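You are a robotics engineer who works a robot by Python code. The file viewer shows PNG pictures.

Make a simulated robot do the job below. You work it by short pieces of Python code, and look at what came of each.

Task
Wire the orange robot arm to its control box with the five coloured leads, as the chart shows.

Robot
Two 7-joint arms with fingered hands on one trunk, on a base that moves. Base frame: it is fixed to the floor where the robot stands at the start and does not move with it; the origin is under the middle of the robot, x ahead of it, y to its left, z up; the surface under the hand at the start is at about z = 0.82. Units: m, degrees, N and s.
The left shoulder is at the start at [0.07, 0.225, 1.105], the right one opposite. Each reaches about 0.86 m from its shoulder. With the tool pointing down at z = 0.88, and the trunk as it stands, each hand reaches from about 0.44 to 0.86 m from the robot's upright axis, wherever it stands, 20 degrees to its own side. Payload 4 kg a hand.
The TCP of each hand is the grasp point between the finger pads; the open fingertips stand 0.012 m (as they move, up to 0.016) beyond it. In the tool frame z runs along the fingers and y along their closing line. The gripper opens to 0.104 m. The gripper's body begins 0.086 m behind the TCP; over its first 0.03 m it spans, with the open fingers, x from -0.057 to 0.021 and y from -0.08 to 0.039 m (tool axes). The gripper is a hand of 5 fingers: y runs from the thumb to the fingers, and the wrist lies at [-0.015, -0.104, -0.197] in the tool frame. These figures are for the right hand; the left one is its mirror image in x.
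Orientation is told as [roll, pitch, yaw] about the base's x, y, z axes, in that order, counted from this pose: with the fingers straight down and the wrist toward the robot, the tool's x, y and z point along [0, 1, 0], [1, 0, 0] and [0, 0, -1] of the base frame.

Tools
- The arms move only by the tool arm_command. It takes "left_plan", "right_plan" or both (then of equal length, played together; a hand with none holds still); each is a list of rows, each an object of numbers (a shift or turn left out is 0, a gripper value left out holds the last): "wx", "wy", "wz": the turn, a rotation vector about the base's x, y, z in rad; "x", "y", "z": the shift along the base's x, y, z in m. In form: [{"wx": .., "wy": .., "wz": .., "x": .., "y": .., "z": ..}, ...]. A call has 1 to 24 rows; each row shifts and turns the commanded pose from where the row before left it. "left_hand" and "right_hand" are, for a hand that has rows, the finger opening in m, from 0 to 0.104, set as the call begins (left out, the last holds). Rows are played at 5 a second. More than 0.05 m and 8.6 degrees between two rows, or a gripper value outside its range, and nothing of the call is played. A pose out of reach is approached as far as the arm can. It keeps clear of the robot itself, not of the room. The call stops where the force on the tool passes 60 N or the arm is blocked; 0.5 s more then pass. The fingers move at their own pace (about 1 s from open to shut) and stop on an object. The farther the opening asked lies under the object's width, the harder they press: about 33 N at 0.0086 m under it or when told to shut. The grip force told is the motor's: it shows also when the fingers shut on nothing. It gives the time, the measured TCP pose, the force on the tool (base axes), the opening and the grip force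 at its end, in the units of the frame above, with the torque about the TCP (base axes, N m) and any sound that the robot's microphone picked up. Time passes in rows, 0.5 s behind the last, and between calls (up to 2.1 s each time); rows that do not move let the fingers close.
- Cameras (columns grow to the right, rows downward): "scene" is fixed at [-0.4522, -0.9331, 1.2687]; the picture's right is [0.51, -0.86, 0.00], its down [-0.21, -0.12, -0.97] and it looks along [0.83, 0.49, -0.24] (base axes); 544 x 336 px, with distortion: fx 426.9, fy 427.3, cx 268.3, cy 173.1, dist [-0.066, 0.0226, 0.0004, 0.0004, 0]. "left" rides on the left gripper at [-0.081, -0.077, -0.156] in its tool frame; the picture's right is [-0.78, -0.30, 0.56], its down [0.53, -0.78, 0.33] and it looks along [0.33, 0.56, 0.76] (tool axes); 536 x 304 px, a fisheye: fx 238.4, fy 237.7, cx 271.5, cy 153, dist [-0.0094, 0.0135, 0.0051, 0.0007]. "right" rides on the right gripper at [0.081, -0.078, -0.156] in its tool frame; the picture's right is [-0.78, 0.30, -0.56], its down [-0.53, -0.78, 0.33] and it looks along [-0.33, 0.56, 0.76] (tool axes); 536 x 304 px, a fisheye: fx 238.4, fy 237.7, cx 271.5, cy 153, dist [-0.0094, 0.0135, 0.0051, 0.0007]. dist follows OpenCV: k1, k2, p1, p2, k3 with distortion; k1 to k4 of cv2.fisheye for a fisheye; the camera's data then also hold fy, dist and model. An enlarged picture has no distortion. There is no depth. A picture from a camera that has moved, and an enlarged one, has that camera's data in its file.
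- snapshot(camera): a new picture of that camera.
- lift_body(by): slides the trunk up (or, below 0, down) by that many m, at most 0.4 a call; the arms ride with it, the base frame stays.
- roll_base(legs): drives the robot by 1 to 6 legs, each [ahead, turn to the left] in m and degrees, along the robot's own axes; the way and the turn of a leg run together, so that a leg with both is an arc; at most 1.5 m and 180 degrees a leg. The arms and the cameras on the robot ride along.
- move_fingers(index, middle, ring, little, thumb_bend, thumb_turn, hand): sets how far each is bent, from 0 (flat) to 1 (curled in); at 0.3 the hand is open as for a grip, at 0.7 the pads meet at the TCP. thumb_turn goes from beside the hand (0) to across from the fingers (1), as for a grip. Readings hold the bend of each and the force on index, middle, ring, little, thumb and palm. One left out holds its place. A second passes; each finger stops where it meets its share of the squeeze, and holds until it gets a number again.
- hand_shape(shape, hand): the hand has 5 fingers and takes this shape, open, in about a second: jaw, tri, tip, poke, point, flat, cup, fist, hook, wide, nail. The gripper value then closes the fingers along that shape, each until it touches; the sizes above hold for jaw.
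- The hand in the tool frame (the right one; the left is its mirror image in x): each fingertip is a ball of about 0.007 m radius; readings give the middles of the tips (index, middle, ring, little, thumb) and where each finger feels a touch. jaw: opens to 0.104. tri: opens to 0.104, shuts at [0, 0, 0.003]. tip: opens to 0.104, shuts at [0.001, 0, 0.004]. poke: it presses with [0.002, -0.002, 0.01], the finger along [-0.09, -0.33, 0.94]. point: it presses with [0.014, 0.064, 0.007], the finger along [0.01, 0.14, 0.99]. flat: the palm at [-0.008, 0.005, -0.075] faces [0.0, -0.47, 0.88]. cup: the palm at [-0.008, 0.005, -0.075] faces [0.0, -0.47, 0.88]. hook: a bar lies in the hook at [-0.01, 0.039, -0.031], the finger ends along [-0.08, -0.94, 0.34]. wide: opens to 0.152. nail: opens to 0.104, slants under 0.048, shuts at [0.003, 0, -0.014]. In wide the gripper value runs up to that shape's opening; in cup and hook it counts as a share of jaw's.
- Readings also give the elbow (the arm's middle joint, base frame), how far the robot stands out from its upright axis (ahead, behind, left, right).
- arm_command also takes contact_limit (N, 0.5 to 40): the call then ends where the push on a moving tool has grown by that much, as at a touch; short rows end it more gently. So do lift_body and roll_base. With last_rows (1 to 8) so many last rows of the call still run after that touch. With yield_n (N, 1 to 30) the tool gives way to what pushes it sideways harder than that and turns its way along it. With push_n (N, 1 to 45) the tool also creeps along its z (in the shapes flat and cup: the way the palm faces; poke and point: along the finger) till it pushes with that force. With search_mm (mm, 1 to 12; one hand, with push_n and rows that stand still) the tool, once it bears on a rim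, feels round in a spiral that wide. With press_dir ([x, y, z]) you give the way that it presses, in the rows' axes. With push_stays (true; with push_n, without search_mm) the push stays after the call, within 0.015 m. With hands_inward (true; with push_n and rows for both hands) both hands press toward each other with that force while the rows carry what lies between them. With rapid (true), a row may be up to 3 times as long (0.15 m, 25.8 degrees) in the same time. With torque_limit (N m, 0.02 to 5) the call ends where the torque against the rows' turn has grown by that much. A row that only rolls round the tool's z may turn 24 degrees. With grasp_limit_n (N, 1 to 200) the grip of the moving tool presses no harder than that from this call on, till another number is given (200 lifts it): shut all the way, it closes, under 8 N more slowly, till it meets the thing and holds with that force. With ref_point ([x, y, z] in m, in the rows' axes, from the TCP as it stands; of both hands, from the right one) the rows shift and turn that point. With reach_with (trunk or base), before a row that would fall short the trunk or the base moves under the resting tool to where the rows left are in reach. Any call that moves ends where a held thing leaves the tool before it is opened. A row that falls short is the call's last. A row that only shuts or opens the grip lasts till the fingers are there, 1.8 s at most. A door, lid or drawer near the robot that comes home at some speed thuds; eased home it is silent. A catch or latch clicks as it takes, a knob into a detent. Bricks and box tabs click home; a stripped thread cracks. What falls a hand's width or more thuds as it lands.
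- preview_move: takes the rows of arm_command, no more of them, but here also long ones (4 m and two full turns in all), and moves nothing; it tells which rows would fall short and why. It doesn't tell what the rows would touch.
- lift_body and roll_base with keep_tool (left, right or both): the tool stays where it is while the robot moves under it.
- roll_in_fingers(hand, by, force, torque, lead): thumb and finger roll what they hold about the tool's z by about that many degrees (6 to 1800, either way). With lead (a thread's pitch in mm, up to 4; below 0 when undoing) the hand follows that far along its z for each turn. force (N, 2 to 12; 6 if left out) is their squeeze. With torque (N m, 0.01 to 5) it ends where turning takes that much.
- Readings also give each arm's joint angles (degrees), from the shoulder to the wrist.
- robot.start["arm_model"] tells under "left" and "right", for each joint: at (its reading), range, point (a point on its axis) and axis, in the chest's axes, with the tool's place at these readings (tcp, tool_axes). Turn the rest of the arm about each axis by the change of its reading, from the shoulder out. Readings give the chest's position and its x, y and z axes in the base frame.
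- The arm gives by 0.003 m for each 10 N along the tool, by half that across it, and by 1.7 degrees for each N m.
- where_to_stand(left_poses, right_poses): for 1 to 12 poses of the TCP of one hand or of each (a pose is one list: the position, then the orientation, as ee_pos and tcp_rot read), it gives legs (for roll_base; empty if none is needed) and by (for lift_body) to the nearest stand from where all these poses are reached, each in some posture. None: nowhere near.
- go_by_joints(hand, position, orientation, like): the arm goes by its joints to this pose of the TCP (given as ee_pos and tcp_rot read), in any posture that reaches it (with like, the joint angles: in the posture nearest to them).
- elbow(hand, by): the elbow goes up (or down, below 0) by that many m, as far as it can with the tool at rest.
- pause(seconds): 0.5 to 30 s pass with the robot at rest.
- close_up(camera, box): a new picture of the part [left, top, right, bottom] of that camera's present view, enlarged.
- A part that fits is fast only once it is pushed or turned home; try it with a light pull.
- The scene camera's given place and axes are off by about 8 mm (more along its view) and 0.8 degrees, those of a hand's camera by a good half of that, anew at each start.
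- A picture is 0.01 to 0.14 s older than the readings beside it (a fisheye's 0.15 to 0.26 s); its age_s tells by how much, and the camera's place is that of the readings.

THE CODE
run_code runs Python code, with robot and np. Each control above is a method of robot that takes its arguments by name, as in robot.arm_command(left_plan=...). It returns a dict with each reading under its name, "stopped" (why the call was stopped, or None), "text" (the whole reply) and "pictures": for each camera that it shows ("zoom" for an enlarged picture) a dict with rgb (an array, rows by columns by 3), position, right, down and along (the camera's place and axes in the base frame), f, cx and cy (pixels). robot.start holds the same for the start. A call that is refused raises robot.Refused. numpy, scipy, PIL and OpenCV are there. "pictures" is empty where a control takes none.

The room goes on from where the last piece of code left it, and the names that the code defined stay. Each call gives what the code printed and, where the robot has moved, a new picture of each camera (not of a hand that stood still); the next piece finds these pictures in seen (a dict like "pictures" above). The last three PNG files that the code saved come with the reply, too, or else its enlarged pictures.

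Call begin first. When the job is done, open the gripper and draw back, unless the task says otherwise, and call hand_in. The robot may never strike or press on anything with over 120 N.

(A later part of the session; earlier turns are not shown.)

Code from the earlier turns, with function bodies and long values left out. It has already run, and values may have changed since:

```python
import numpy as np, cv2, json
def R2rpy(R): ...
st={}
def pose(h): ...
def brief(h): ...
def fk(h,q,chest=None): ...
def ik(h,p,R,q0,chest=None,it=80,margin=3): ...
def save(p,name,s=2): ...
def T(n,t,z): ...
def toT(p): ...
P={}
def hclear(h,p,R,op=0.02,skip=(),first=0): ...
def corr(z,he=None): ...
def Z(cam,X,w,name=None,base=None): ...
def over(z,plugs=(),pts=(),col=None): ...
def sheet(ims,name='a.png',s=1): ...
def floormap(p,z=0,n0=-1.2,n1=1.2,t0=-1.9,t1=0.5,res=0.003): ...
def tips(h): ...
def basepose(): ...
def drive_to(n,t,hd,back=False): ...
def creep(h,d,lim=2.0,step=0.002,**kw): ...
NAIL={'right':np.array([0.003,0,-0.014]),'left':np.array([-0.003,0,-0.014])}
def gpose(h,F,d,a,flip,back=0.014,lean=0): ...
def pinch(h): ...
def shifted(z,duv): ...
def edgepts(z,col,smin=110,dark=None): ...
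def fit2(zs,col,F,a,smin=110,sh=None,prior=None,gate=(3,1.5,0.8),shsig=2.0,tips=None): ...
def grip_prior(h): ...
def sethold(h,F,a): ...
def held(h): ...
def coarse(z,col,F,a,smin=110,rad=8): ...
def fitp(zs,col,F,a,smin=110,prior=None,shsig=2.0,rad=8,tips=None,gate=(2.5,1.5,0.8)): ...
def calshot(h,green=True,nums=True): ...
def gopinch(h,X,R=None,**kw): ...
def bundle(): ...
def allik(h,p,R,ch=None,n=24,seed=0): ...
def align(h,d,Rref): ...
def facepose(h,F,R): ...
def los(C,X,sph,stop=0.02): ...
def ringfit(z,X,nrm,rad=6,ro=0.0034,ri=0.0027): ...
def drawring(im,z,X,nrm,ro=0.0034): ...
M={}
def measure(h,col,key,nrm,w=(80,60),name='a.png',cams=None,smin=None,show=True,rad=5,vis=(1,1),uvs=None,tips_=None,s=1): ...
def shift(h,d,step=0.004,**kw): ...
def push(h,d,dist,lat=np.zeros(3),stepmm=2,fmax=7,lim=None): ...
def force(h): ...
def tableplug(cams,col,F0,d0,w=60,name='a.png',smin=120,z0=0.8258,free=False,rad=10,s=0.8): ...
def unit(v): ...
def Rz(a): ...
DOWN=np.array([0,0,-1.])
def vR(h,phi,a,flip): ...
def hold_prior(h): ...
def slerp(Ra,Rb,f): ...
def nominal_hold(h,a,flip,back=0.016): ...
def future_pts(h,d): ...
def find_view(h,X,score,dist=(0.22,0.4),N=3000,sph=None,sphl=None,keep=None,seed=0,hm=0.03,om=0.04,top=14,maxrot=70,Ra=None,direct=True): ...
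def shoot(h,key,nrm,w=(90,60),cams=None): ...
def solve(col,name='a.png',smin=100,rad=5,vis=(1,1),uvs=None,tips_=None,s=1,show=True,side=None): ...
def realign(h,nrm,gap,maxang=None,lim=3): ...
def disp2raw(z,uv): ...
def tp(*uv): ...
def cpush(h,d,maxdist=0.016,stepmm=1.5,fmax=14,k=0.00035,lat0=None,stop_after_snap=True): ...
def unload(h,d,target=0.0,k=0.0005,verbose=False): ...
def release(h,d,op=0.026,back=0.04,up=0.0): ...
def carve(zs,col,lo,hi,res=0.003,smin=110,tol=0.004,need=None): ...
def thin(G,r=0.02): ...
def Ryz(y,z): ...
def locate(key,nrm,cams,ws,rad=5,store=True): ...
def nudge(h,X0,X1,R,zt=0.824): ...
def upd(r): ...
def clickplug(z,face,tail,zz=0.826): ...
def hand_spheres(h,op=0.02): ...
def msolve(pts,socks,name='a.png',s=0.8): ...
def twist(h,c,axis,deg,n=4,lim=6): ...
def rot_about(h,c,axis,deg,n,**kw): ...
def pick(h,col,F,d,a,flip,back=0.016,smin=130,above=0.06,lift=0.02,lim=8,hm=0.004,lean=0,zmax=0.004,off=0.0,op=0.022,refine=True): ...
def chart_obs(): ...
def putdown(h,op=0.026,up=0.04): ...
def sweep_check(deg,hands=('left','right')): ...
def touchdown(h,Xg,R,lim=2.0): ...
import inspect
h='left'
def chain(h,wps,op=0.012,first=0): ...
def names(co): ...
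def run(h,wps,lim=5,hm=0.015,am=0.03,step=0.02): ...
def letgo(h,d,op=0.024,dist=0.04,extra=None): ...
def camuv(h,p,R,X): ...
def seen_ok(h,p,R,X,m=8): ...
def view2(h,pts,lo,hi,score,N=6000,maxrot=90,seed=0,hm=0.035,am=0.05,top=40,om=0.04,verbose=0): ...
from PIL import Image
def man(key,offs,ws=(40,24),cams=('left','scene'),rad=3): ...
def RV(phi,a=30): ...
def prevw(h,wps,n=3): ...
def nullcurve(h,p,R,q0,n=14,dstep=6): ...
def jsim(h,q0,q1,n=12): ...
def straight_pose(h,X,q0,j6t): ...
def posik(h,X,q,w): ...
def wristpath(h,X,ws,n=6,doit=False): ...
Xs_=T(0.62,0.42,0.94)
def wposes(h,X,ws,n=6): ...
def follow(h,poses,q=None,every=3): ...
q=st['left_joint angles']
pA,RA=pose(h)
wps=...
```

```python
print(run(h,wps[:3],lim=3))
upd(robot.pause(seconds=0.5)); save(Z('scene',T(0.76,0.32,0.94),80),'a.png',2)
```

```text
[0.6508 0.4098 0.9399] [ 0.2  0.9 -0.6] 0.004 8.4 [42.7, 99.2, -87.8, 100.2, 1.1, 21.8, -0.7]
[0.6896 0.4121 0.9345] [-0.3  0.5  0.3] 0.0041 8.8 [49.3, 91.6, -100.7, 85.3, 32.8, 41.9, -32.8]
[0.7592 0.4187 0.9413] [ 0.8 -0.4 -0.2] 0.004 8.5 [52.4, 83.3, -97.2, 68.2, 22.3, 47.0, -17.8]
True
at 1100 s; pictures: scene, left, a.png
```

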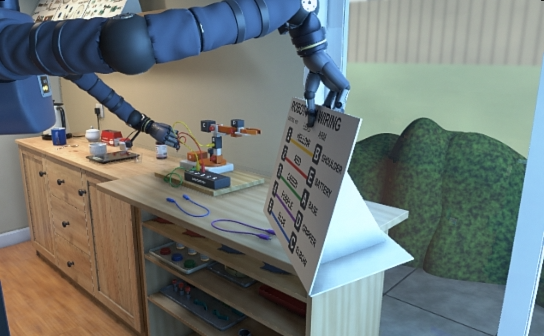

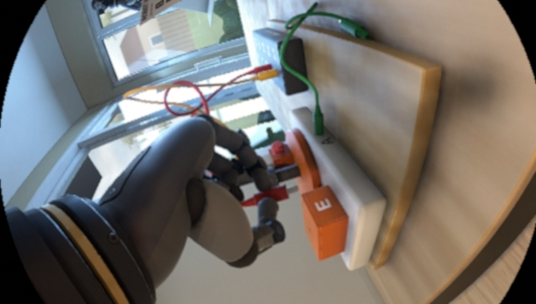

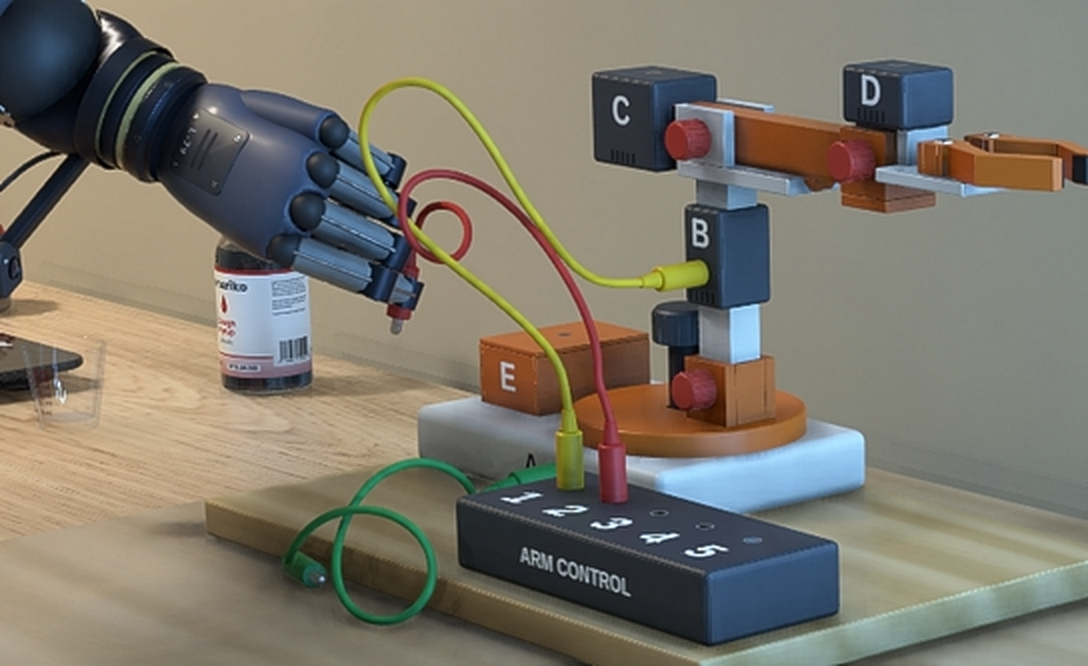

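```python
P['E']=T(0.8510,0.4065,0.9017)
print(run(h,[(T(0.85,0.409,0.95),RV(-17))],lim=3,step=0.012))
upd(robot.pause(seconds=0.6))
shoot(h,'E',DOWN,w=(80,24),cams=['left','scene']); solve('red',smin=130);
```

```text
[0.8498 0.4086 0.9493] [-0.1  0.4 -0.5] 0.004 8.3 [58.4, 69.3, -96.1, 43.9, 13.5, 51.8, -4.1]
True
held F [-0.0171 -0.005  -0.0031] a [-0.9025  0.0225  0.4302] tilt 25.5 side 1.3 back 16.3 off [ 1.8 -2.9  3.9]
ring [7.9, 3.7] dP [-4.   2.3  3.6] e [-1.   0.7  0.1  1.5] n [217, 49] res [ 1.9 -1.1  0.3 -2.2]
tip gap 16.7 mm lat [-5.5 -4.   0. ] a [-0.0841  0.0059 -0.9964] ang 4.8
at 1105 s; pictures: scene, left, a.png
```

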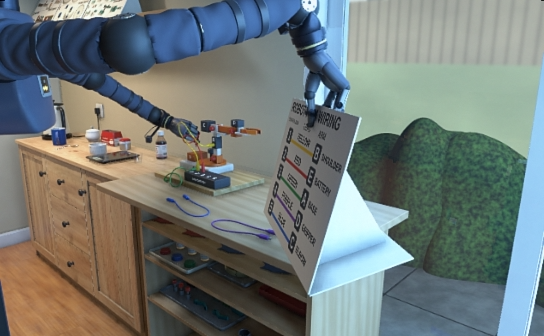

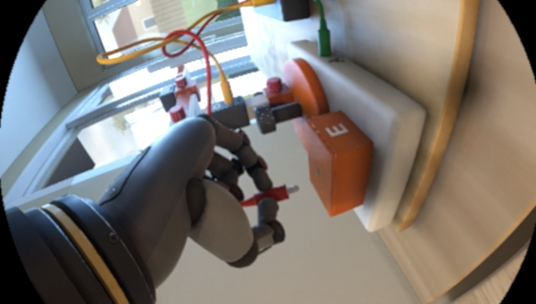

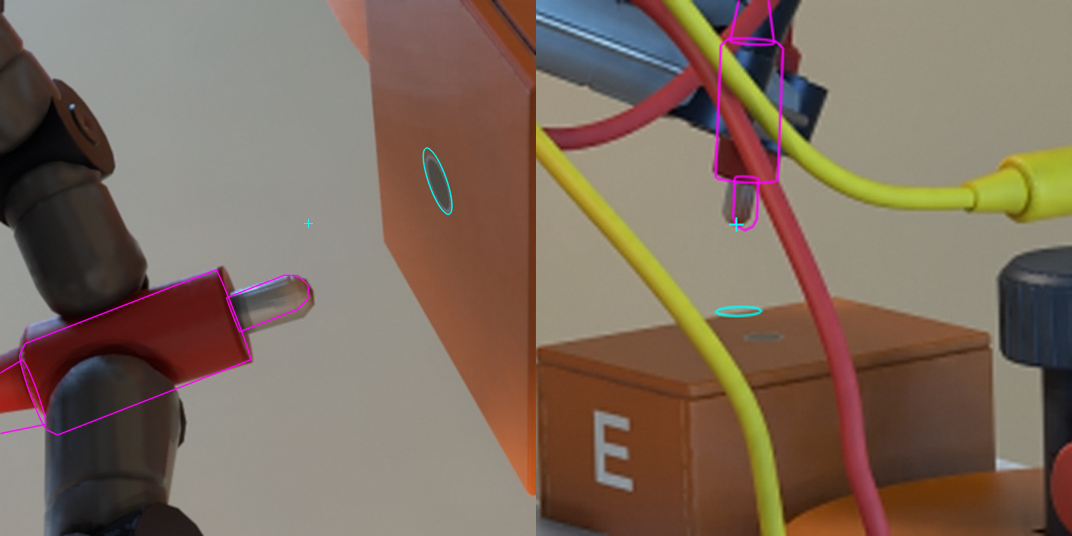

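```python
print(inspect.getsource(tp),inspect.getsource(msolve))
nominal_hold(h,28,True,0.017)
solve('red',smin=90,uvs=[None,tp((0,0),(762,337))[1]],tips_=tp((313.5,292),(738,226)));
```

```text
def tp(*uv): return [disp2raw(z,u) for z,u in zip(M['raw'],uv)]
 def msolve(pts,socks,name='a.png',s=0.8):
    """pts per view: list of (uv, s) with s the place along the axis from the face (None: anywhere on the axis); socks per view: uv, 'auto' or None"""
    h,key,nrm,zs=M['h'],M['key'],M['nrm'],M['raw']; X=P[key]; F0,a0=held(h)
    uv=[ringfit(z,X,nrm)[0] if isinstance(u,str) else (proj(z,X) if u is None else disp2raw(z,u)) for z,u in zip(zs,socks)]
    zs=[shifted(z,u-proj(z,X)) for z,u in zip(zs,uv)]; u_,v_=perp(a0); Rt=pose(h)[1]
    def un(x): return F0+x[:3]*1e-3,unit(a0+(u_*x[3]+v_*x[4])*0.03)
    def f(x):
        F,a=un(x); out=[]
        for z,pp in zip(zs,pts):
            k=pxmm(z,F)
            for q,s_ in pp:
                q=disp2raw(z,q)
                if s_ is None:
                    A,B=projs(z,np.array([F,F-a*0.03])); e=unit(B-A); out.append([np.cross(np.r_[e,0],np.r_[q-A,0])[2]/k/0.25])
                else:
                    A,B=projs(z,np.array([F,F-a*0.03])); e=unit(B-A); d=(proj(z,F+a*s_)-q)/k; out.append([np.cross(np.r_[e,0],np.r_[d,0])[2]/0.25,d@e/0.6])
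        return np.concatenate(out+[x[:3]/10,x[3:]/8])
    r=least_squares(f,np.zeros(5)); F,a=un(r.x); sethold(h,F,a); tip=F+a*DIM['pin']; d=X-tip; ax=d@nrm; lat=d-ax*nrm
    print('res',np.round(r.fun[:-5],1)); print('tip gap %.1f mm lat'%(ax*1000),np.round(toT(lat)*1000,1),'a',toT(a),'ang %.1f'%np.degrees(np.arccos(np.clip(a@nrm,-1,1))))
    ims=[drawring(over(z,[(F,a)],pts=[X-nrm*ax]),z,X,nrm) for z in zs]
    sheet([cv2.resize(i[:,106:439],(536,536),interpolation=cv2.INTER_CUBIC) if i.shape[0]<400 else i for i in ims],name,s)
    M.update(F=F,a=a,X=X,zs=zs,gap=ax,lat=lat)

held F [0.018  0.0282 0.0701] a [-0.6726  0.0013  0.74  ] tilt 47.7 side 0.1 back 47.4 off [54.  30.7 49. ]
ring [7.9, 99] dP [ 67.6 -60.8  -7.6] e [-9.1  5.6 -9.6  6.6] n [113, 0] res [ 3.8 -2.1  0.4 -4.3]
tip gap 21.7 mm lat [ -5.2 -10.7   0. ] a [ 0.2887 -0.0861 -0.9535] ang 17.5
at 1105 s; pictures: a.png
```

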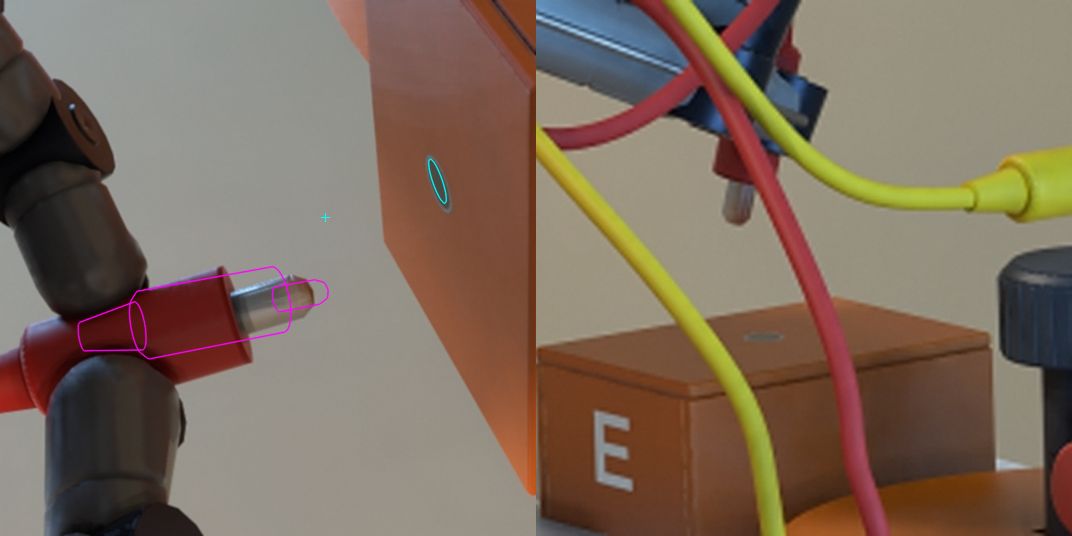

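```python
nominal_hold(h,28,True,0.017)
msolve([[((313.5,291),0.0098),((237,314),0.0),((36,378),None)],[((202,226),0.0098),((205,181),0.0)]],['auto',(226,337)],s=1)
im=M['raw'][1]['rgb'][0:200,150:350]; Image.fromarray(im).resize((800,800),Image.BICUBIC).save('b.png')
```

```text
held F [-0.0179 -0.0069 -0.0029] a [-0.9012 -0.0475  0.4307] tilt 25.5 side -2.7 back 17.3 off [ 1.9 -3.6  3.6]
res [ 0.2 -0.6 -0.3 -0.1 -0.1  0.  -0.5 -0.   1.3]
tip gap 19.6 mm lat [-2.  -8.8  0. ] a [-0.0626  0.0724 -0.9954] ang 5.5
at 1105 s; pictures: a.png, b.png
```

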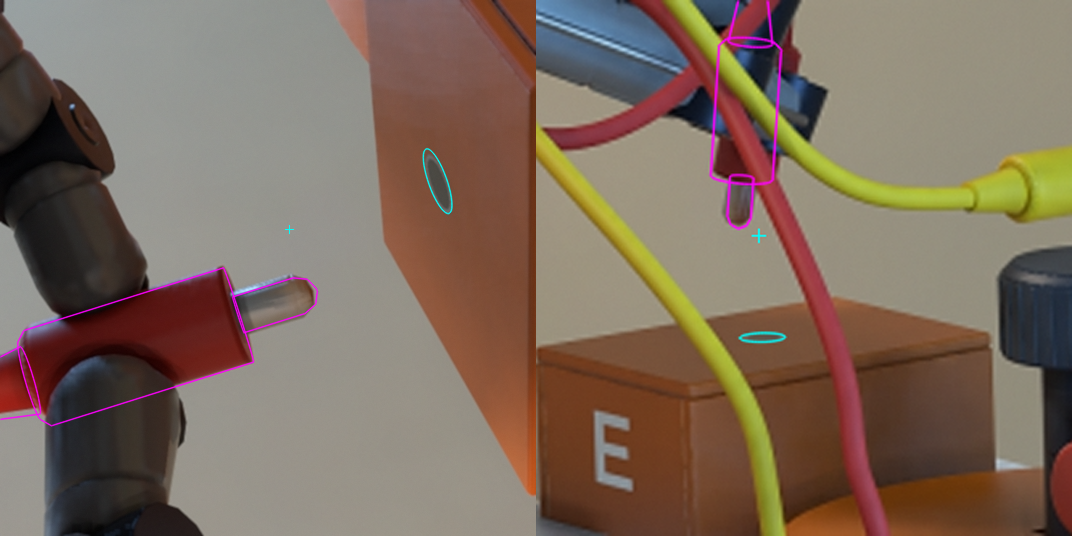

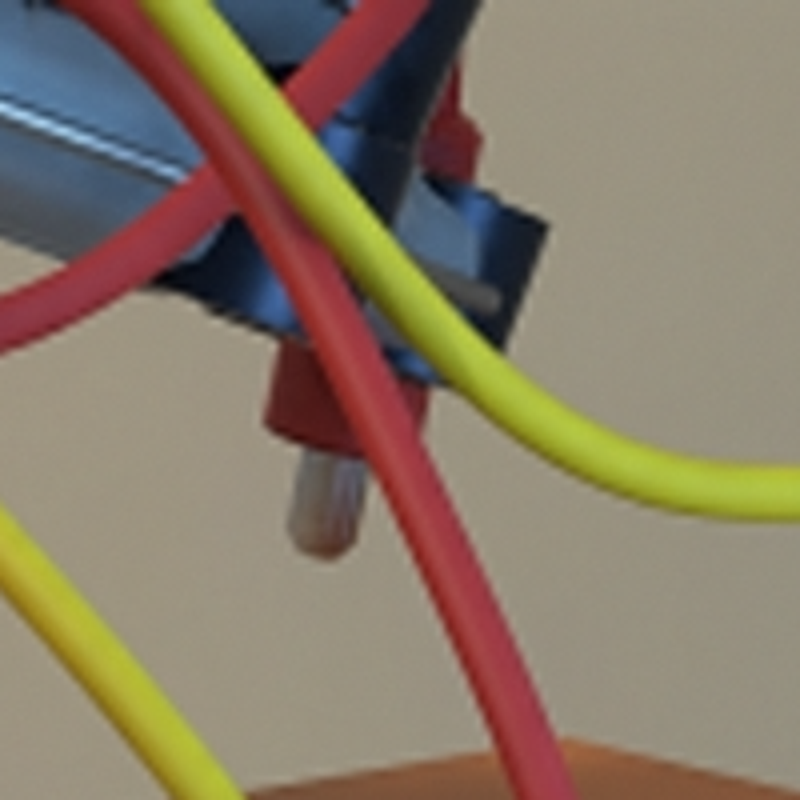

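```python
msolve([[((313.5,291),0.0098),((237,314),0.0),((36,378),None)],[((202,226),0.0098),((209,176),0.0),((232,53),None)]],['auto',(226,337)],s=1,name='b.png')
realign(h,DOWN,0.006); upd(robot.pause(seconds=0.6)); print(st['left_joint angles'])
shoot(h,'E',DOWN,w=(80,24),cams=['left','scene'])
F0,a0=held(h)
sheet([cv2.resize(i[:,106:439],(536,536),interpolation=cv2.INTER_CUBIC) if i.shape[0]<400 else i for i in [z['rgb'] for z in M['raw']]],'a.png',1)
```

```text
held F [-0.0174 -0.0065 -0.0023] a [-0.936  -0.089   0.3406] tilt 19.9 side -5.1 back 16.7 off [ 2.4 -2.6  6. ]
res [ 0.2 -0.2 -0.3  0.3 -0.1 -0.5 -0.1  0.8 -0.   0.2]
tip gap 19.9 mm lat [-1.9 -8.9  0. ] a [-0.1417  0.14   -0.98  ] ang 11.5
clear now/inserted (0.0224, 'batt', 7) (0.0067, 'batt', 7)
[48.5, 65.3, -91.9, 38.5, 31.0, 59.7, -20.0]
at 1107 s; pictures: scene, left, b.png, a.png
```

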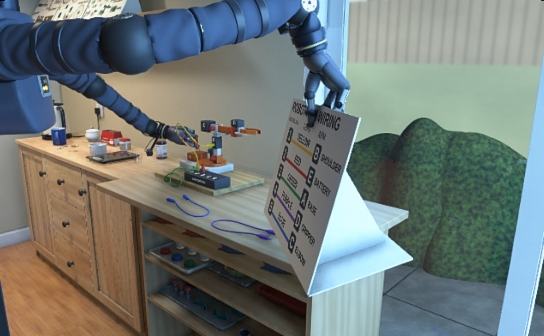

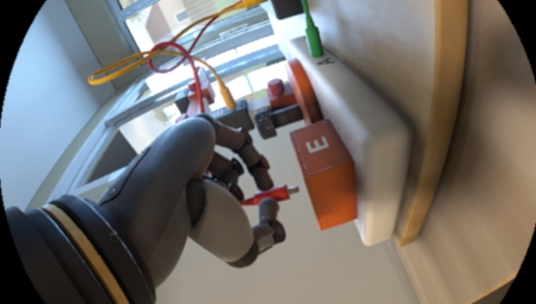

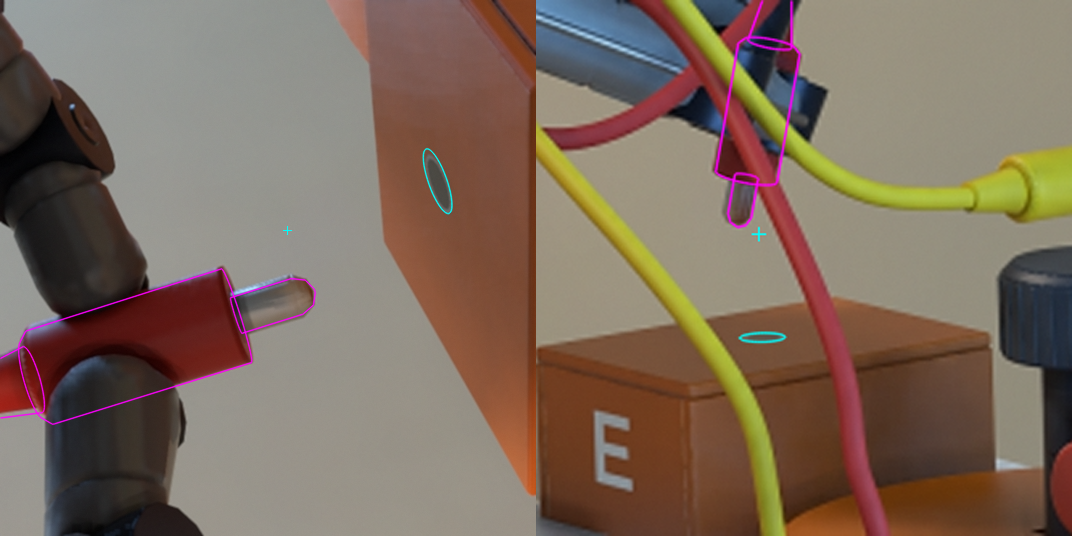

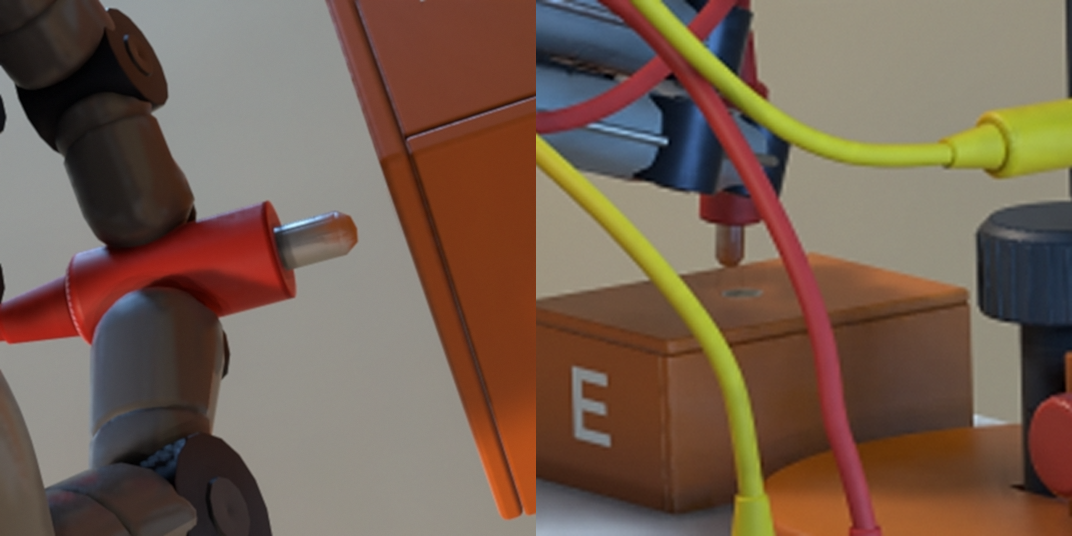

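```python
zp=M['zs'][0]; print('prev own cx,cy',zp['cx'],zp['cy'],M['raw'][0]['cx'],M['raw'][0]['cy'])
msolve([[((357,232),0.0098),((281,249),0.0),((76,299),None)],[((194,266),0.0098),((195,222),0.0),((201,95),None)]],[None,(205,293)],s=1)
```

```text
prev own cx,cy 122.6 56.900000000000006 176.4 -0.2
held F [-0.0184 -0.0062 -0.0046] a [-0.9377 -0.1817  0.2961] tilt 17.2 side -10.5 back 16.5 off [ 1.7 -0.9  4.7]
res [ 0.3 -1.  -0.3 -0.3 -0.1 -0.3 -0.3  0.4  1.6  0.1]
tip gap 5.1 mm lat [ 1.5 -1.2  0. ] a [-0.009   0.1042 -0.9945] ang 6.0
at 1107 s; pictures: a.png
```

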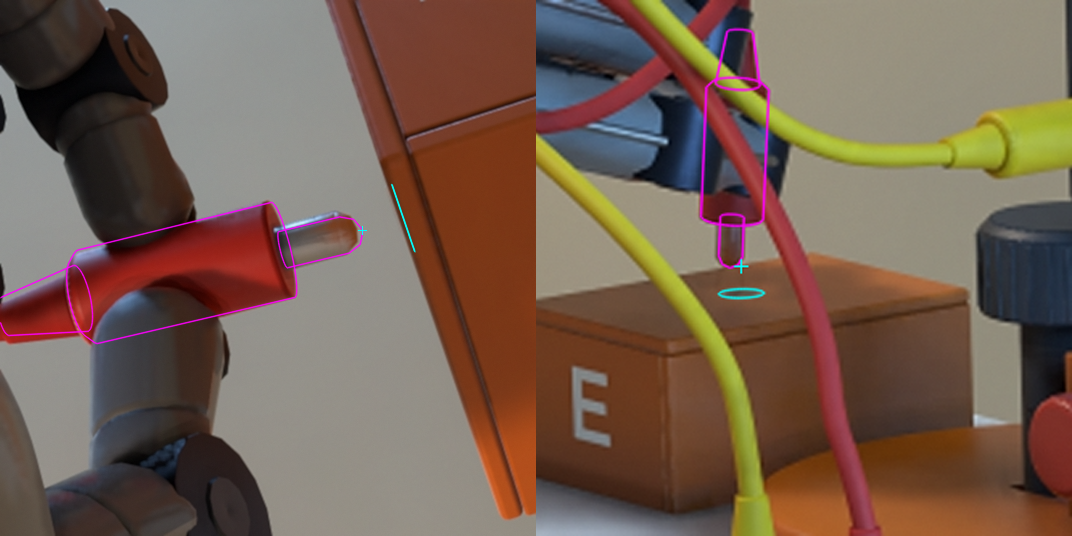

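```python
realign(h,DOWN,0.003); upd(robot.pause(seconds=0.6)); print(st['left_joint angles'],hclear(h,pose(h)[0]+DOWN*0.014,pose(h)[1],0.012,first=7,skip=('batt',)))
shoot(h,'E',DOWN,w=(80,24),cams=['left','scene'])
F0,a0=held(h)
sheet([cv2.resize(i[:,106:439],(536,536),interpolation=cv2.INTER_CUBIC) if i.shape[0]<400 else i for i in [drawring(over(z,[(F0,a0)]),z,P['E'],DOWN) for z in M['raw']]],'a.png',1)
```

```text
clear now/inserted (0.0168, 'batt', 7) (0.0044, 'batt', 7)
[45.5, 60.6, -89.9, 29.3, 34.2, 67.8, -17.4] (0.0294, 'table', 21)
at 1109 s; pictures: scene, left, a.png
```

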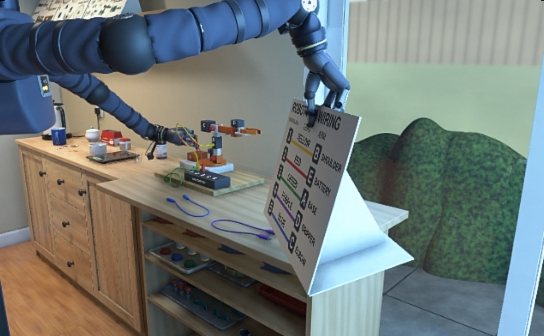

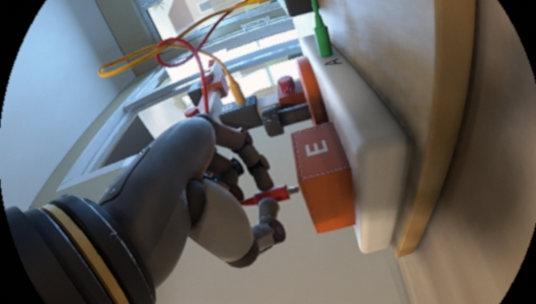

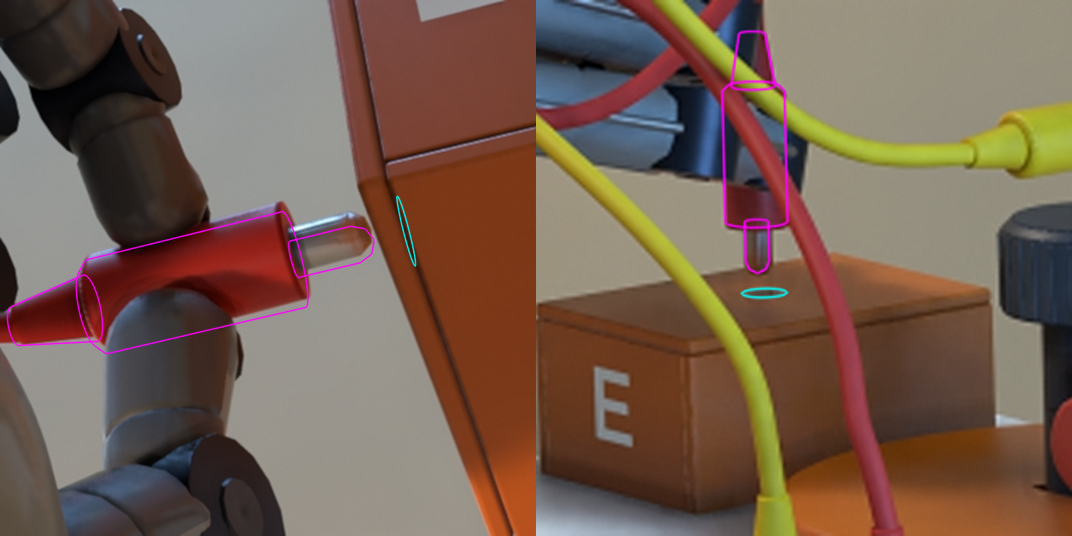

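```python
p_1=pose(h); upd(robot.pause(seconds=1.0)); print(pose(h)[0]-p_1[0],st['left_tcp_rot'],np.round(R2rpy(p_1[1]),1),st['left_wrist_force'])
shoot(h,'E',DOWN,w=(80,24),cams=['left','scene'])
F0,a0=held(h)
sheet([cv2.resize(i[:,106:439],(536,536),interpolation=cv2.INTER_CUBIC) if i.shape[0]<400 else i for i in [drawring(over(z,[(F0,a0)]),z,P['E'],DOWN) for z in M['raw']]],'a.png',1)
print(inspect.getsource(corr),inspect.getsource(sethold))
```

```text
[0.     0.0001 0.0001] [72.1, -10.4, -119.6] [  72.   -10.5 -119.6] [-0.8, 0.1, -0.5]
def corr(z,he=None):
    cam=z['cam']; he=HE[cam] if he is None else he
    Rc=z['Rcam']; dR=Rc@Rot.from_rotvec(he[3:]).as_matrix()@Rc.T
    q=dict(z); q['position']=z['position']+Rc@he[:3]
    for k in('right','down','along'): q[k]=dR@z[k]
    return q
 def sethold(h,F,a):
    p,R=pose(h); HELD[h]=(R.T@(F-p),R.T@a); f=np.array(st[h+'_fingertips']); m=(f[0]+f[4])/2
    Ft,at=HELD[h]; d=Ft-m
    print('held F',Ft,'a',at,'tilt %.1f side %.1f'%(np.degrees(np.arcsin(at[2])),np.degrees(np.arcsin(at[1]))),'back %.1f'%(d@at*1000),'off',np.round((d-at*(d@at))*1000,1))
at 1110 s; pictures: scene, a.png
```

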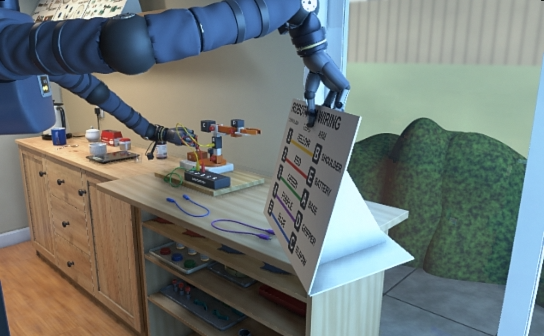

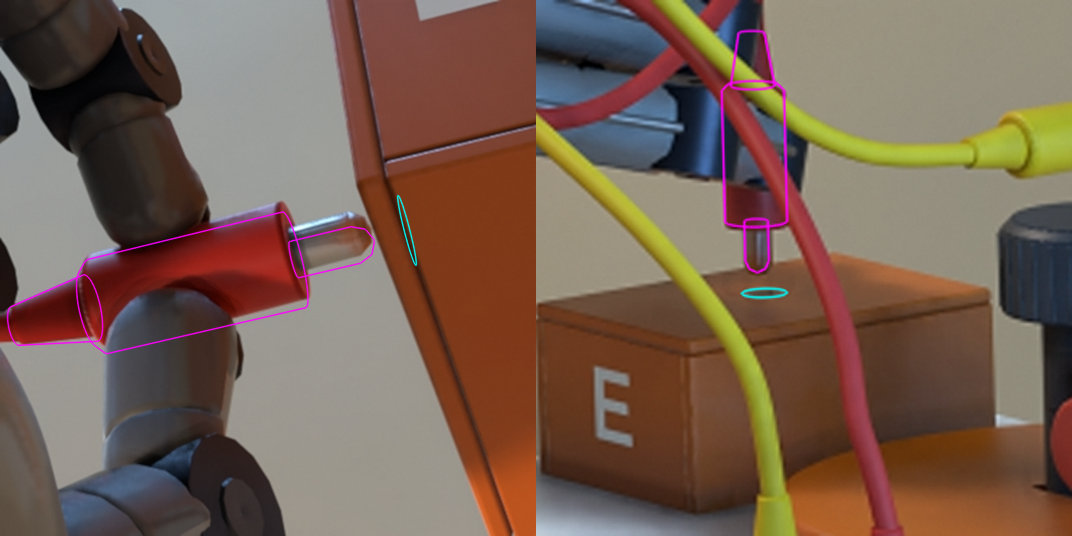

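```python
sn=cpush(h,DOWN,maxdist=0.024,stepmm=1.5,fmax=14,lat0=T(0.79,-0.61,0)*0.0011); print(sn)
```

```text
0.4 mm  F 0.1 lat [-0.3 -0.1  0. ] gf 8.5 [8.7, 0.0, 0.0, 0.0, 8.2, 0.0]  []
3.7 mm  F 0.1 lat [-0.2  0.   0. ] gf 8.9 [8.9, 0.0, 0.0, 0.1, 8.3, 0.0]  []
4.7 mm  F 1.0 lat [ 0.1 -0.8  0. ] gf 8.1 [9.2, 0.0, 0.0, 0.1, 8.3, 0.0]  []
6.7 mm  F 1.6 lat [-0.1  0.2  0. ] gf 9.1 [12.9, 0.0, 0.0, 0.0, 14.6, 0.0]  []
7.3 mm  F 1.9 lat [0.3 0.9 0. ] gf 19.2 [16.8, 0.0, 0.0, 0.0, 18.0, 0.0]  []
8.6 mm  F 3.8 lat [1.1 1.1 0. ] gf 18.7 [17.5, 0.1, 0.0, 0.1, 18.2, 0.0]  []
9.1 mm  F 4.5 lat [-0.2  0.8  0. ] gf 18.9 [18.3, 0.1, 0.1, 0.0, 17.7, 0.0]  []
9.5 mm  F 6.6 lat [0.3 1.  0. ] gf 19.0 [18.3, 0.0, 0.0, 0.0, 18.1, 0.0]  []
10.2 mm  F 9.0 lat [-1.  -0.3  0. ] gf 19.2 [19.9, 0.0, 0.0, 0.0, 17.8, 0.1]  []
10.7 mm  F 9.8 lat [-0.1 -0.   0. ] gf 18.9 [19.4, 0.0, 0.0, 0.0, 18.3, 0.0]  []
11.7 mm  F 11.8 lat [-0.7 -0.5  0. ] gf 18.7 [20.1, 0.1, 0.0, 0.1, 17.9, 0.0]  []
12.7 mm  F 13.1 lat [-1.1 -0.2  0. ] gf 19.1 [20.7, 0.1, 0.0, 0.1, 18.8, 0.0]  []
13.1 mm  F 15.8 lat [-1.8 -0.6  0. ] gf 19.0 [20.7, 0.0, 0.1, 0.1, 18.1, 0.0]  []
False
at 1128 s; pictures: scene, right, left
```

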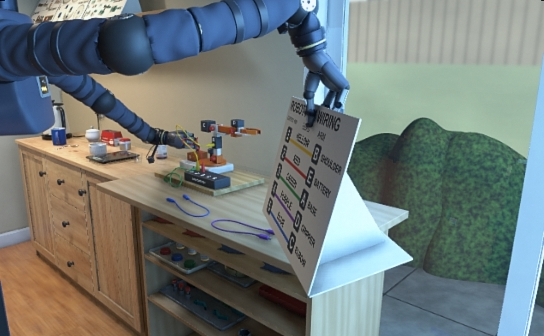

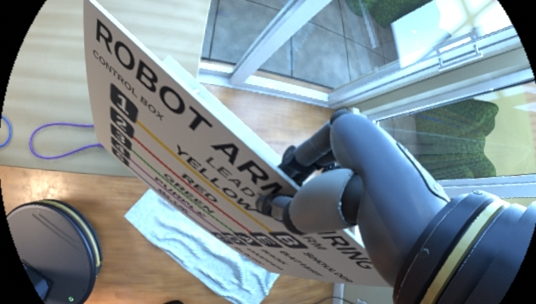

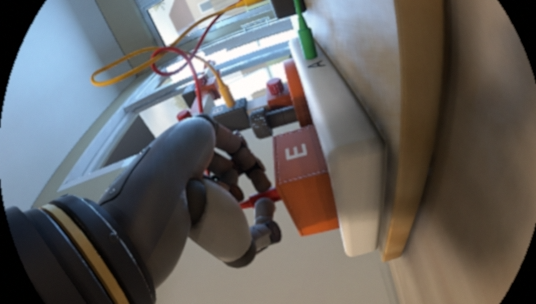

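```python
shoot(h,'E',DOWN,w=(80,20),cams=['left','scene'])
sheet([cv2.resize(i[:,106:439],(536,536),interpolation=cv2.INTER_CUBIC) if i.shape[0]<400 else i for i in [z['rgb'] for z in M['raw']]],'a.png',1)
brief('left'); brief('right'); print(toT(pose('right')[0]),st['left_joint angles'],[ (k,v) for k,v in st.items() if 'chest' in k],st.get('left_touch'))
```

```text
left p [0.9254, 0.2098, 0.9194] r [72.5, -10.7, -119.8] F [-1.7, -0.3, 16.2] op 0.0027 gf 19.0 ff [20.7, 0.0, 0.1, 0.1, 18.1, 0.0] stop None
right p [0.3325, -0.5789, 1.1533] r [0.6, 15.9, -40.6] F [1.3, 0.7, -2.6] op 0.0001 gf 24.6 ff [18.5, 1.3, 3.2, 0.7, 23.2, 0.0] stop None
[ 0.4473 -0.4956  1.1533] [44.4, 52.3, -90.6, 13.5, 34.9, 74.9, -14.0] [('chest position', [0.0807, 0.1527, 1.2886]), ('chest axes', [[0.7409, -0.6716, 0.0016], [0.6716, 0.7409, 0.0023], [-0.0027, -0.0007, 1.0]])] [[-0.0017, 0.0024, -0.0112], None, None, None, [-0.0002, -0.0065, -0.0102]]
at 1128 s; pictures: a.png
```

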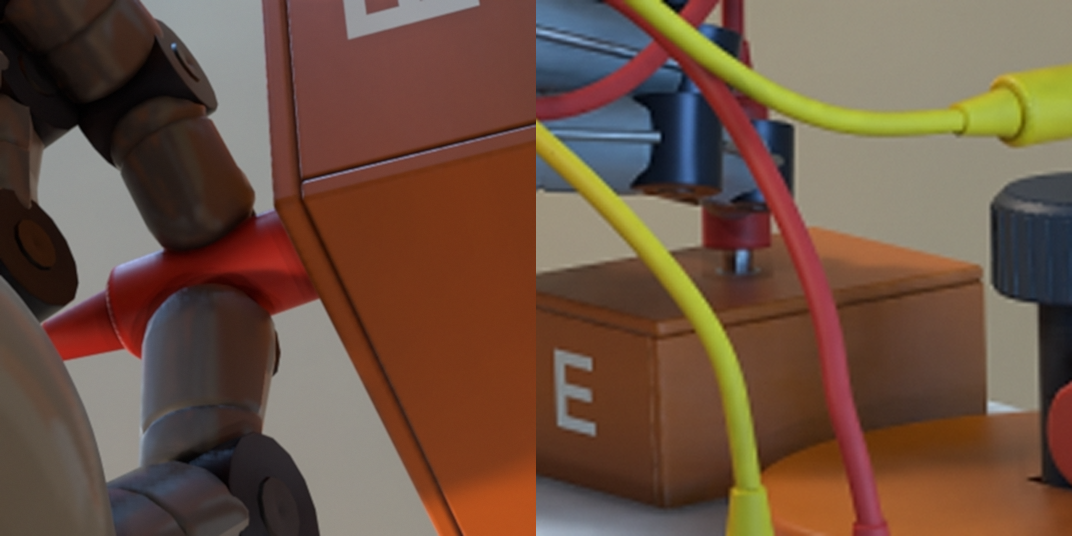

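```python
twist(h,P['E'],np.array([0,0,1.]),6); print(st['left_joint angles'])
shoot(h,'E',DOWN,w=(80,20),cams=['left','scene'])
sheet([cv2.resize(i[:,106:439],(536,536),interpolation=cv2.INTER_CUBIC) if i.shape[0]<400 else i for i in [z['rgb'] for z in M['raw']]],'a.png',1)
```

```text
tw 6 F [-0.   0.6 12.7] tq [ 0.08  0.09 -0.05] p [0.8451 0.405  0.9206]  []
[42.3, 62.2, -86.7, 36.0, 39.6, 59.9, -23.0]
at 1129 s; pictures: scene, left, a.png
```

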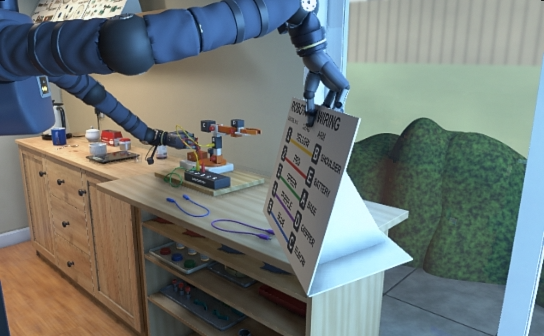

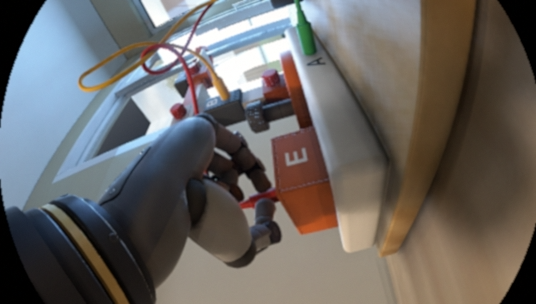

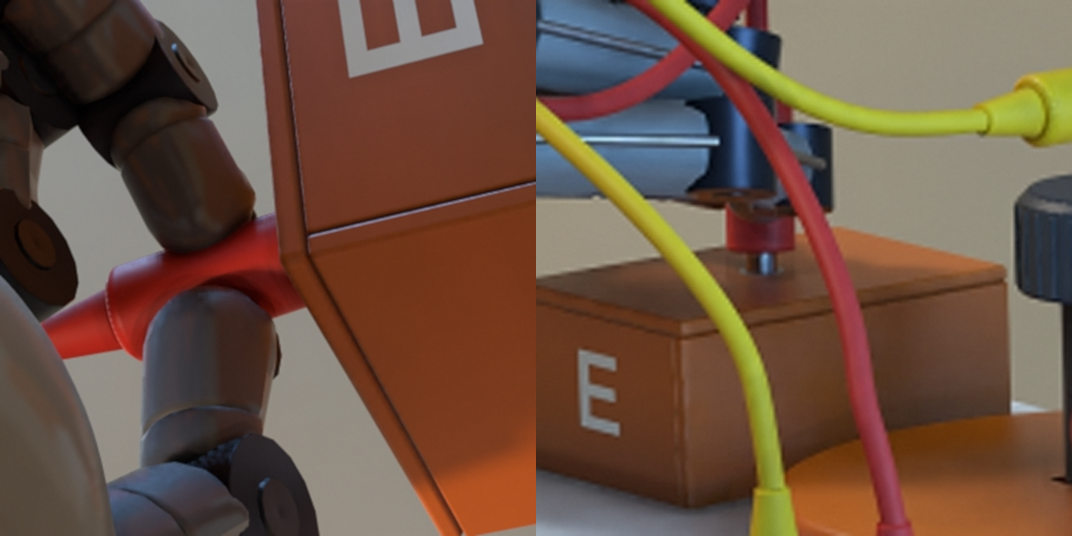

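```python
UP=np.array([0,0,1.])
def wiggle(h,key,seq,fmax=15):
    for dg in seq:
        f=force(h)
        if f[2]<fmax-2.5:
            if cpush(h,DOWN,maxdist=0.0045,stepmm=1.2,fmax=fmax-2): return True
        r=twist(h,P[key],UP,dg)
        if 'snap' in r['text']: return True
    return False
print(wiggle(h,'E',[6,-6,6]))
shoot(h,'E',DOWN,w=(80,20),cams=['left','scene'])
sheet([cv2.resize(i[:,106:439],(536,536),interpolation=cv2.INTER_CUBIC) if i.shape[0]<400 else i for i in [z['rgb'] for z in M['raw']]],'a.png',1)
```

```text
tw 6 F [-1.1  1.1 10.5] tq [ 0.08  0.08 -0.04] p [0.8461 0.4041 0.9184]  []
0.2 mm  F 12.1 lat [-1.3  1.2  0. ] gf 18.5 [19.3, 0.1, 0.0, 0.0, 19.5, 0.0]  []
0.4 mm  F 13.8 lat [-0.6 -0.2  0. ] gf 18.8 [19.3, 0.0, 0.0, 0.0, 18.9, 0.0]  []
tw -6 F [ 1.   0.5 12.3] tq [ 0.1   0.04 -0.01] p [0.8462 0.4059 0.9181]  []
2.1 mm  F 12.1 lat [-0.5 -0.1  0. ] gf 19.2 [19.5, 0.1, 0.1, 0.0, 18.0, 0.0]  ['heard: snap']
2.3 mm  F 14.0 lat [-1.   0.2  0. ] gf 19.0 [19.9, 0.0, 0.1, 0.1, 17.9, 0.0]  []
True
at 1140 s; pictures: scene, left, a.png
```

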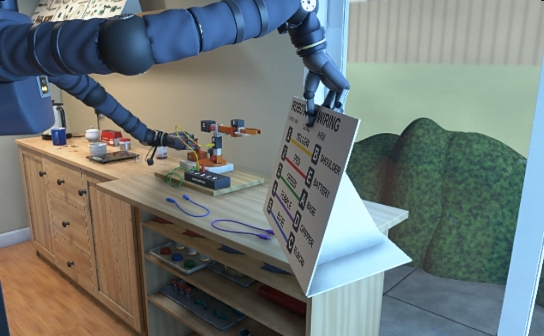

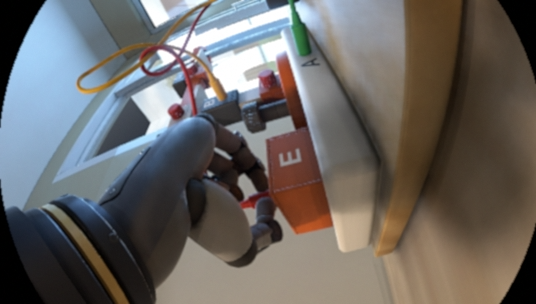

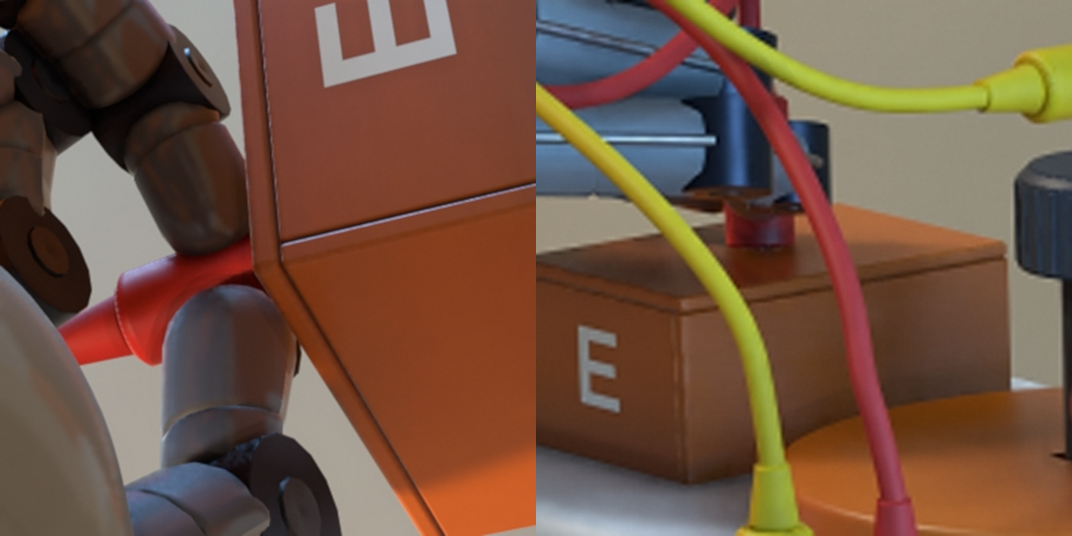

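```python
cpush(h,DOWN,maxdist=0.0036,stepmm=1.2,fmax=15); twist(h,P['E'],UP,4)
shoot(h,'E',DOWN,w=(80,14),cams=['left','scene'])
save(M['raw'][1],'a.png',2)
```

```text
0.2 mm  F 15.6 lat [ 0.6 -0.2  0. ] gf 19.1 [19.7, 0.0, 0.1, 0.1, 18.3, 0.0]  []
tw 4 F [ 0.4  0.2 13.8] tq [ 0.13  0.14 -0.06] p [0.8458 0.4052 0.9154]  []
at 1143 s; pictures: scene, left, a.png
```

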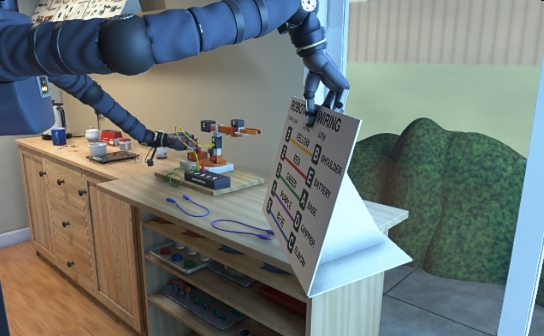

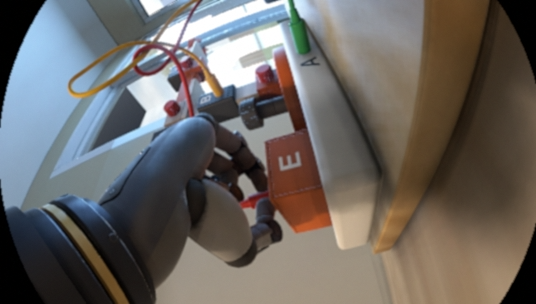

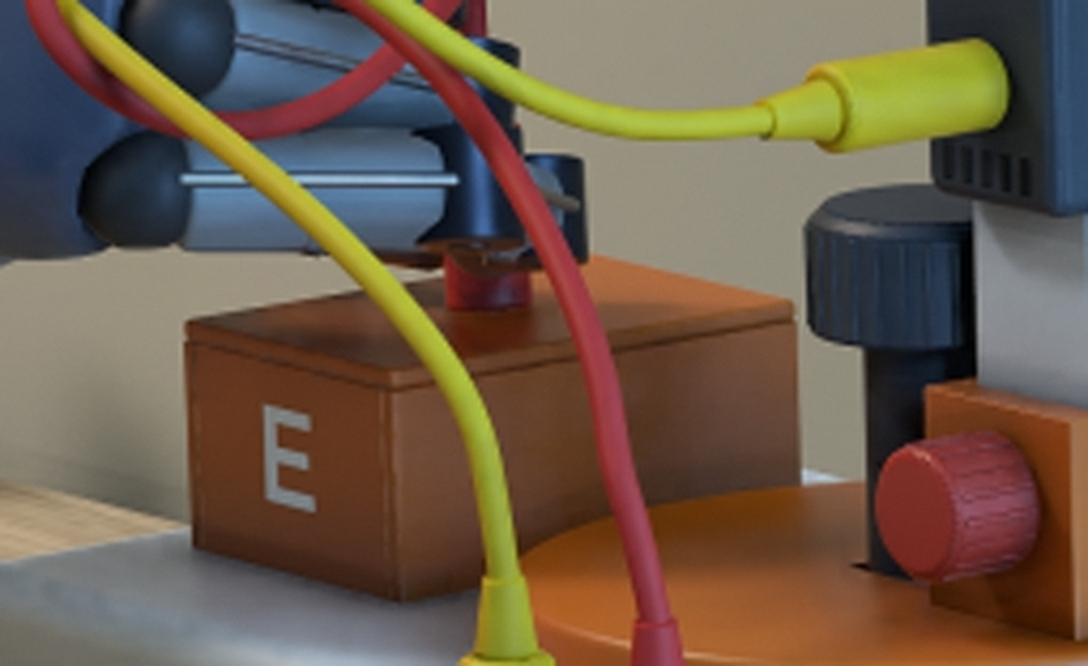

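```python
letgo(h,DOWN,op=0.026,dist=0.05)
upd(robot.pause(seconds=0.5)); save(Z('scene',T(0.78,0.32,0.94),60),'a.png',2)
```

```text
F [ 0.1 -0.8  1.8] p [0.8604 0.4027 0.9158]
open F [ 0.1  0.4 -0.2] [0.0, 0.1, 0.1, 0.0, 0.0, 0.0]
back None [0.7989 0.4149 0.9299] [-0.1, 0.3, 0.1]
at 1153 s; pictures: scene, left, a.png
```

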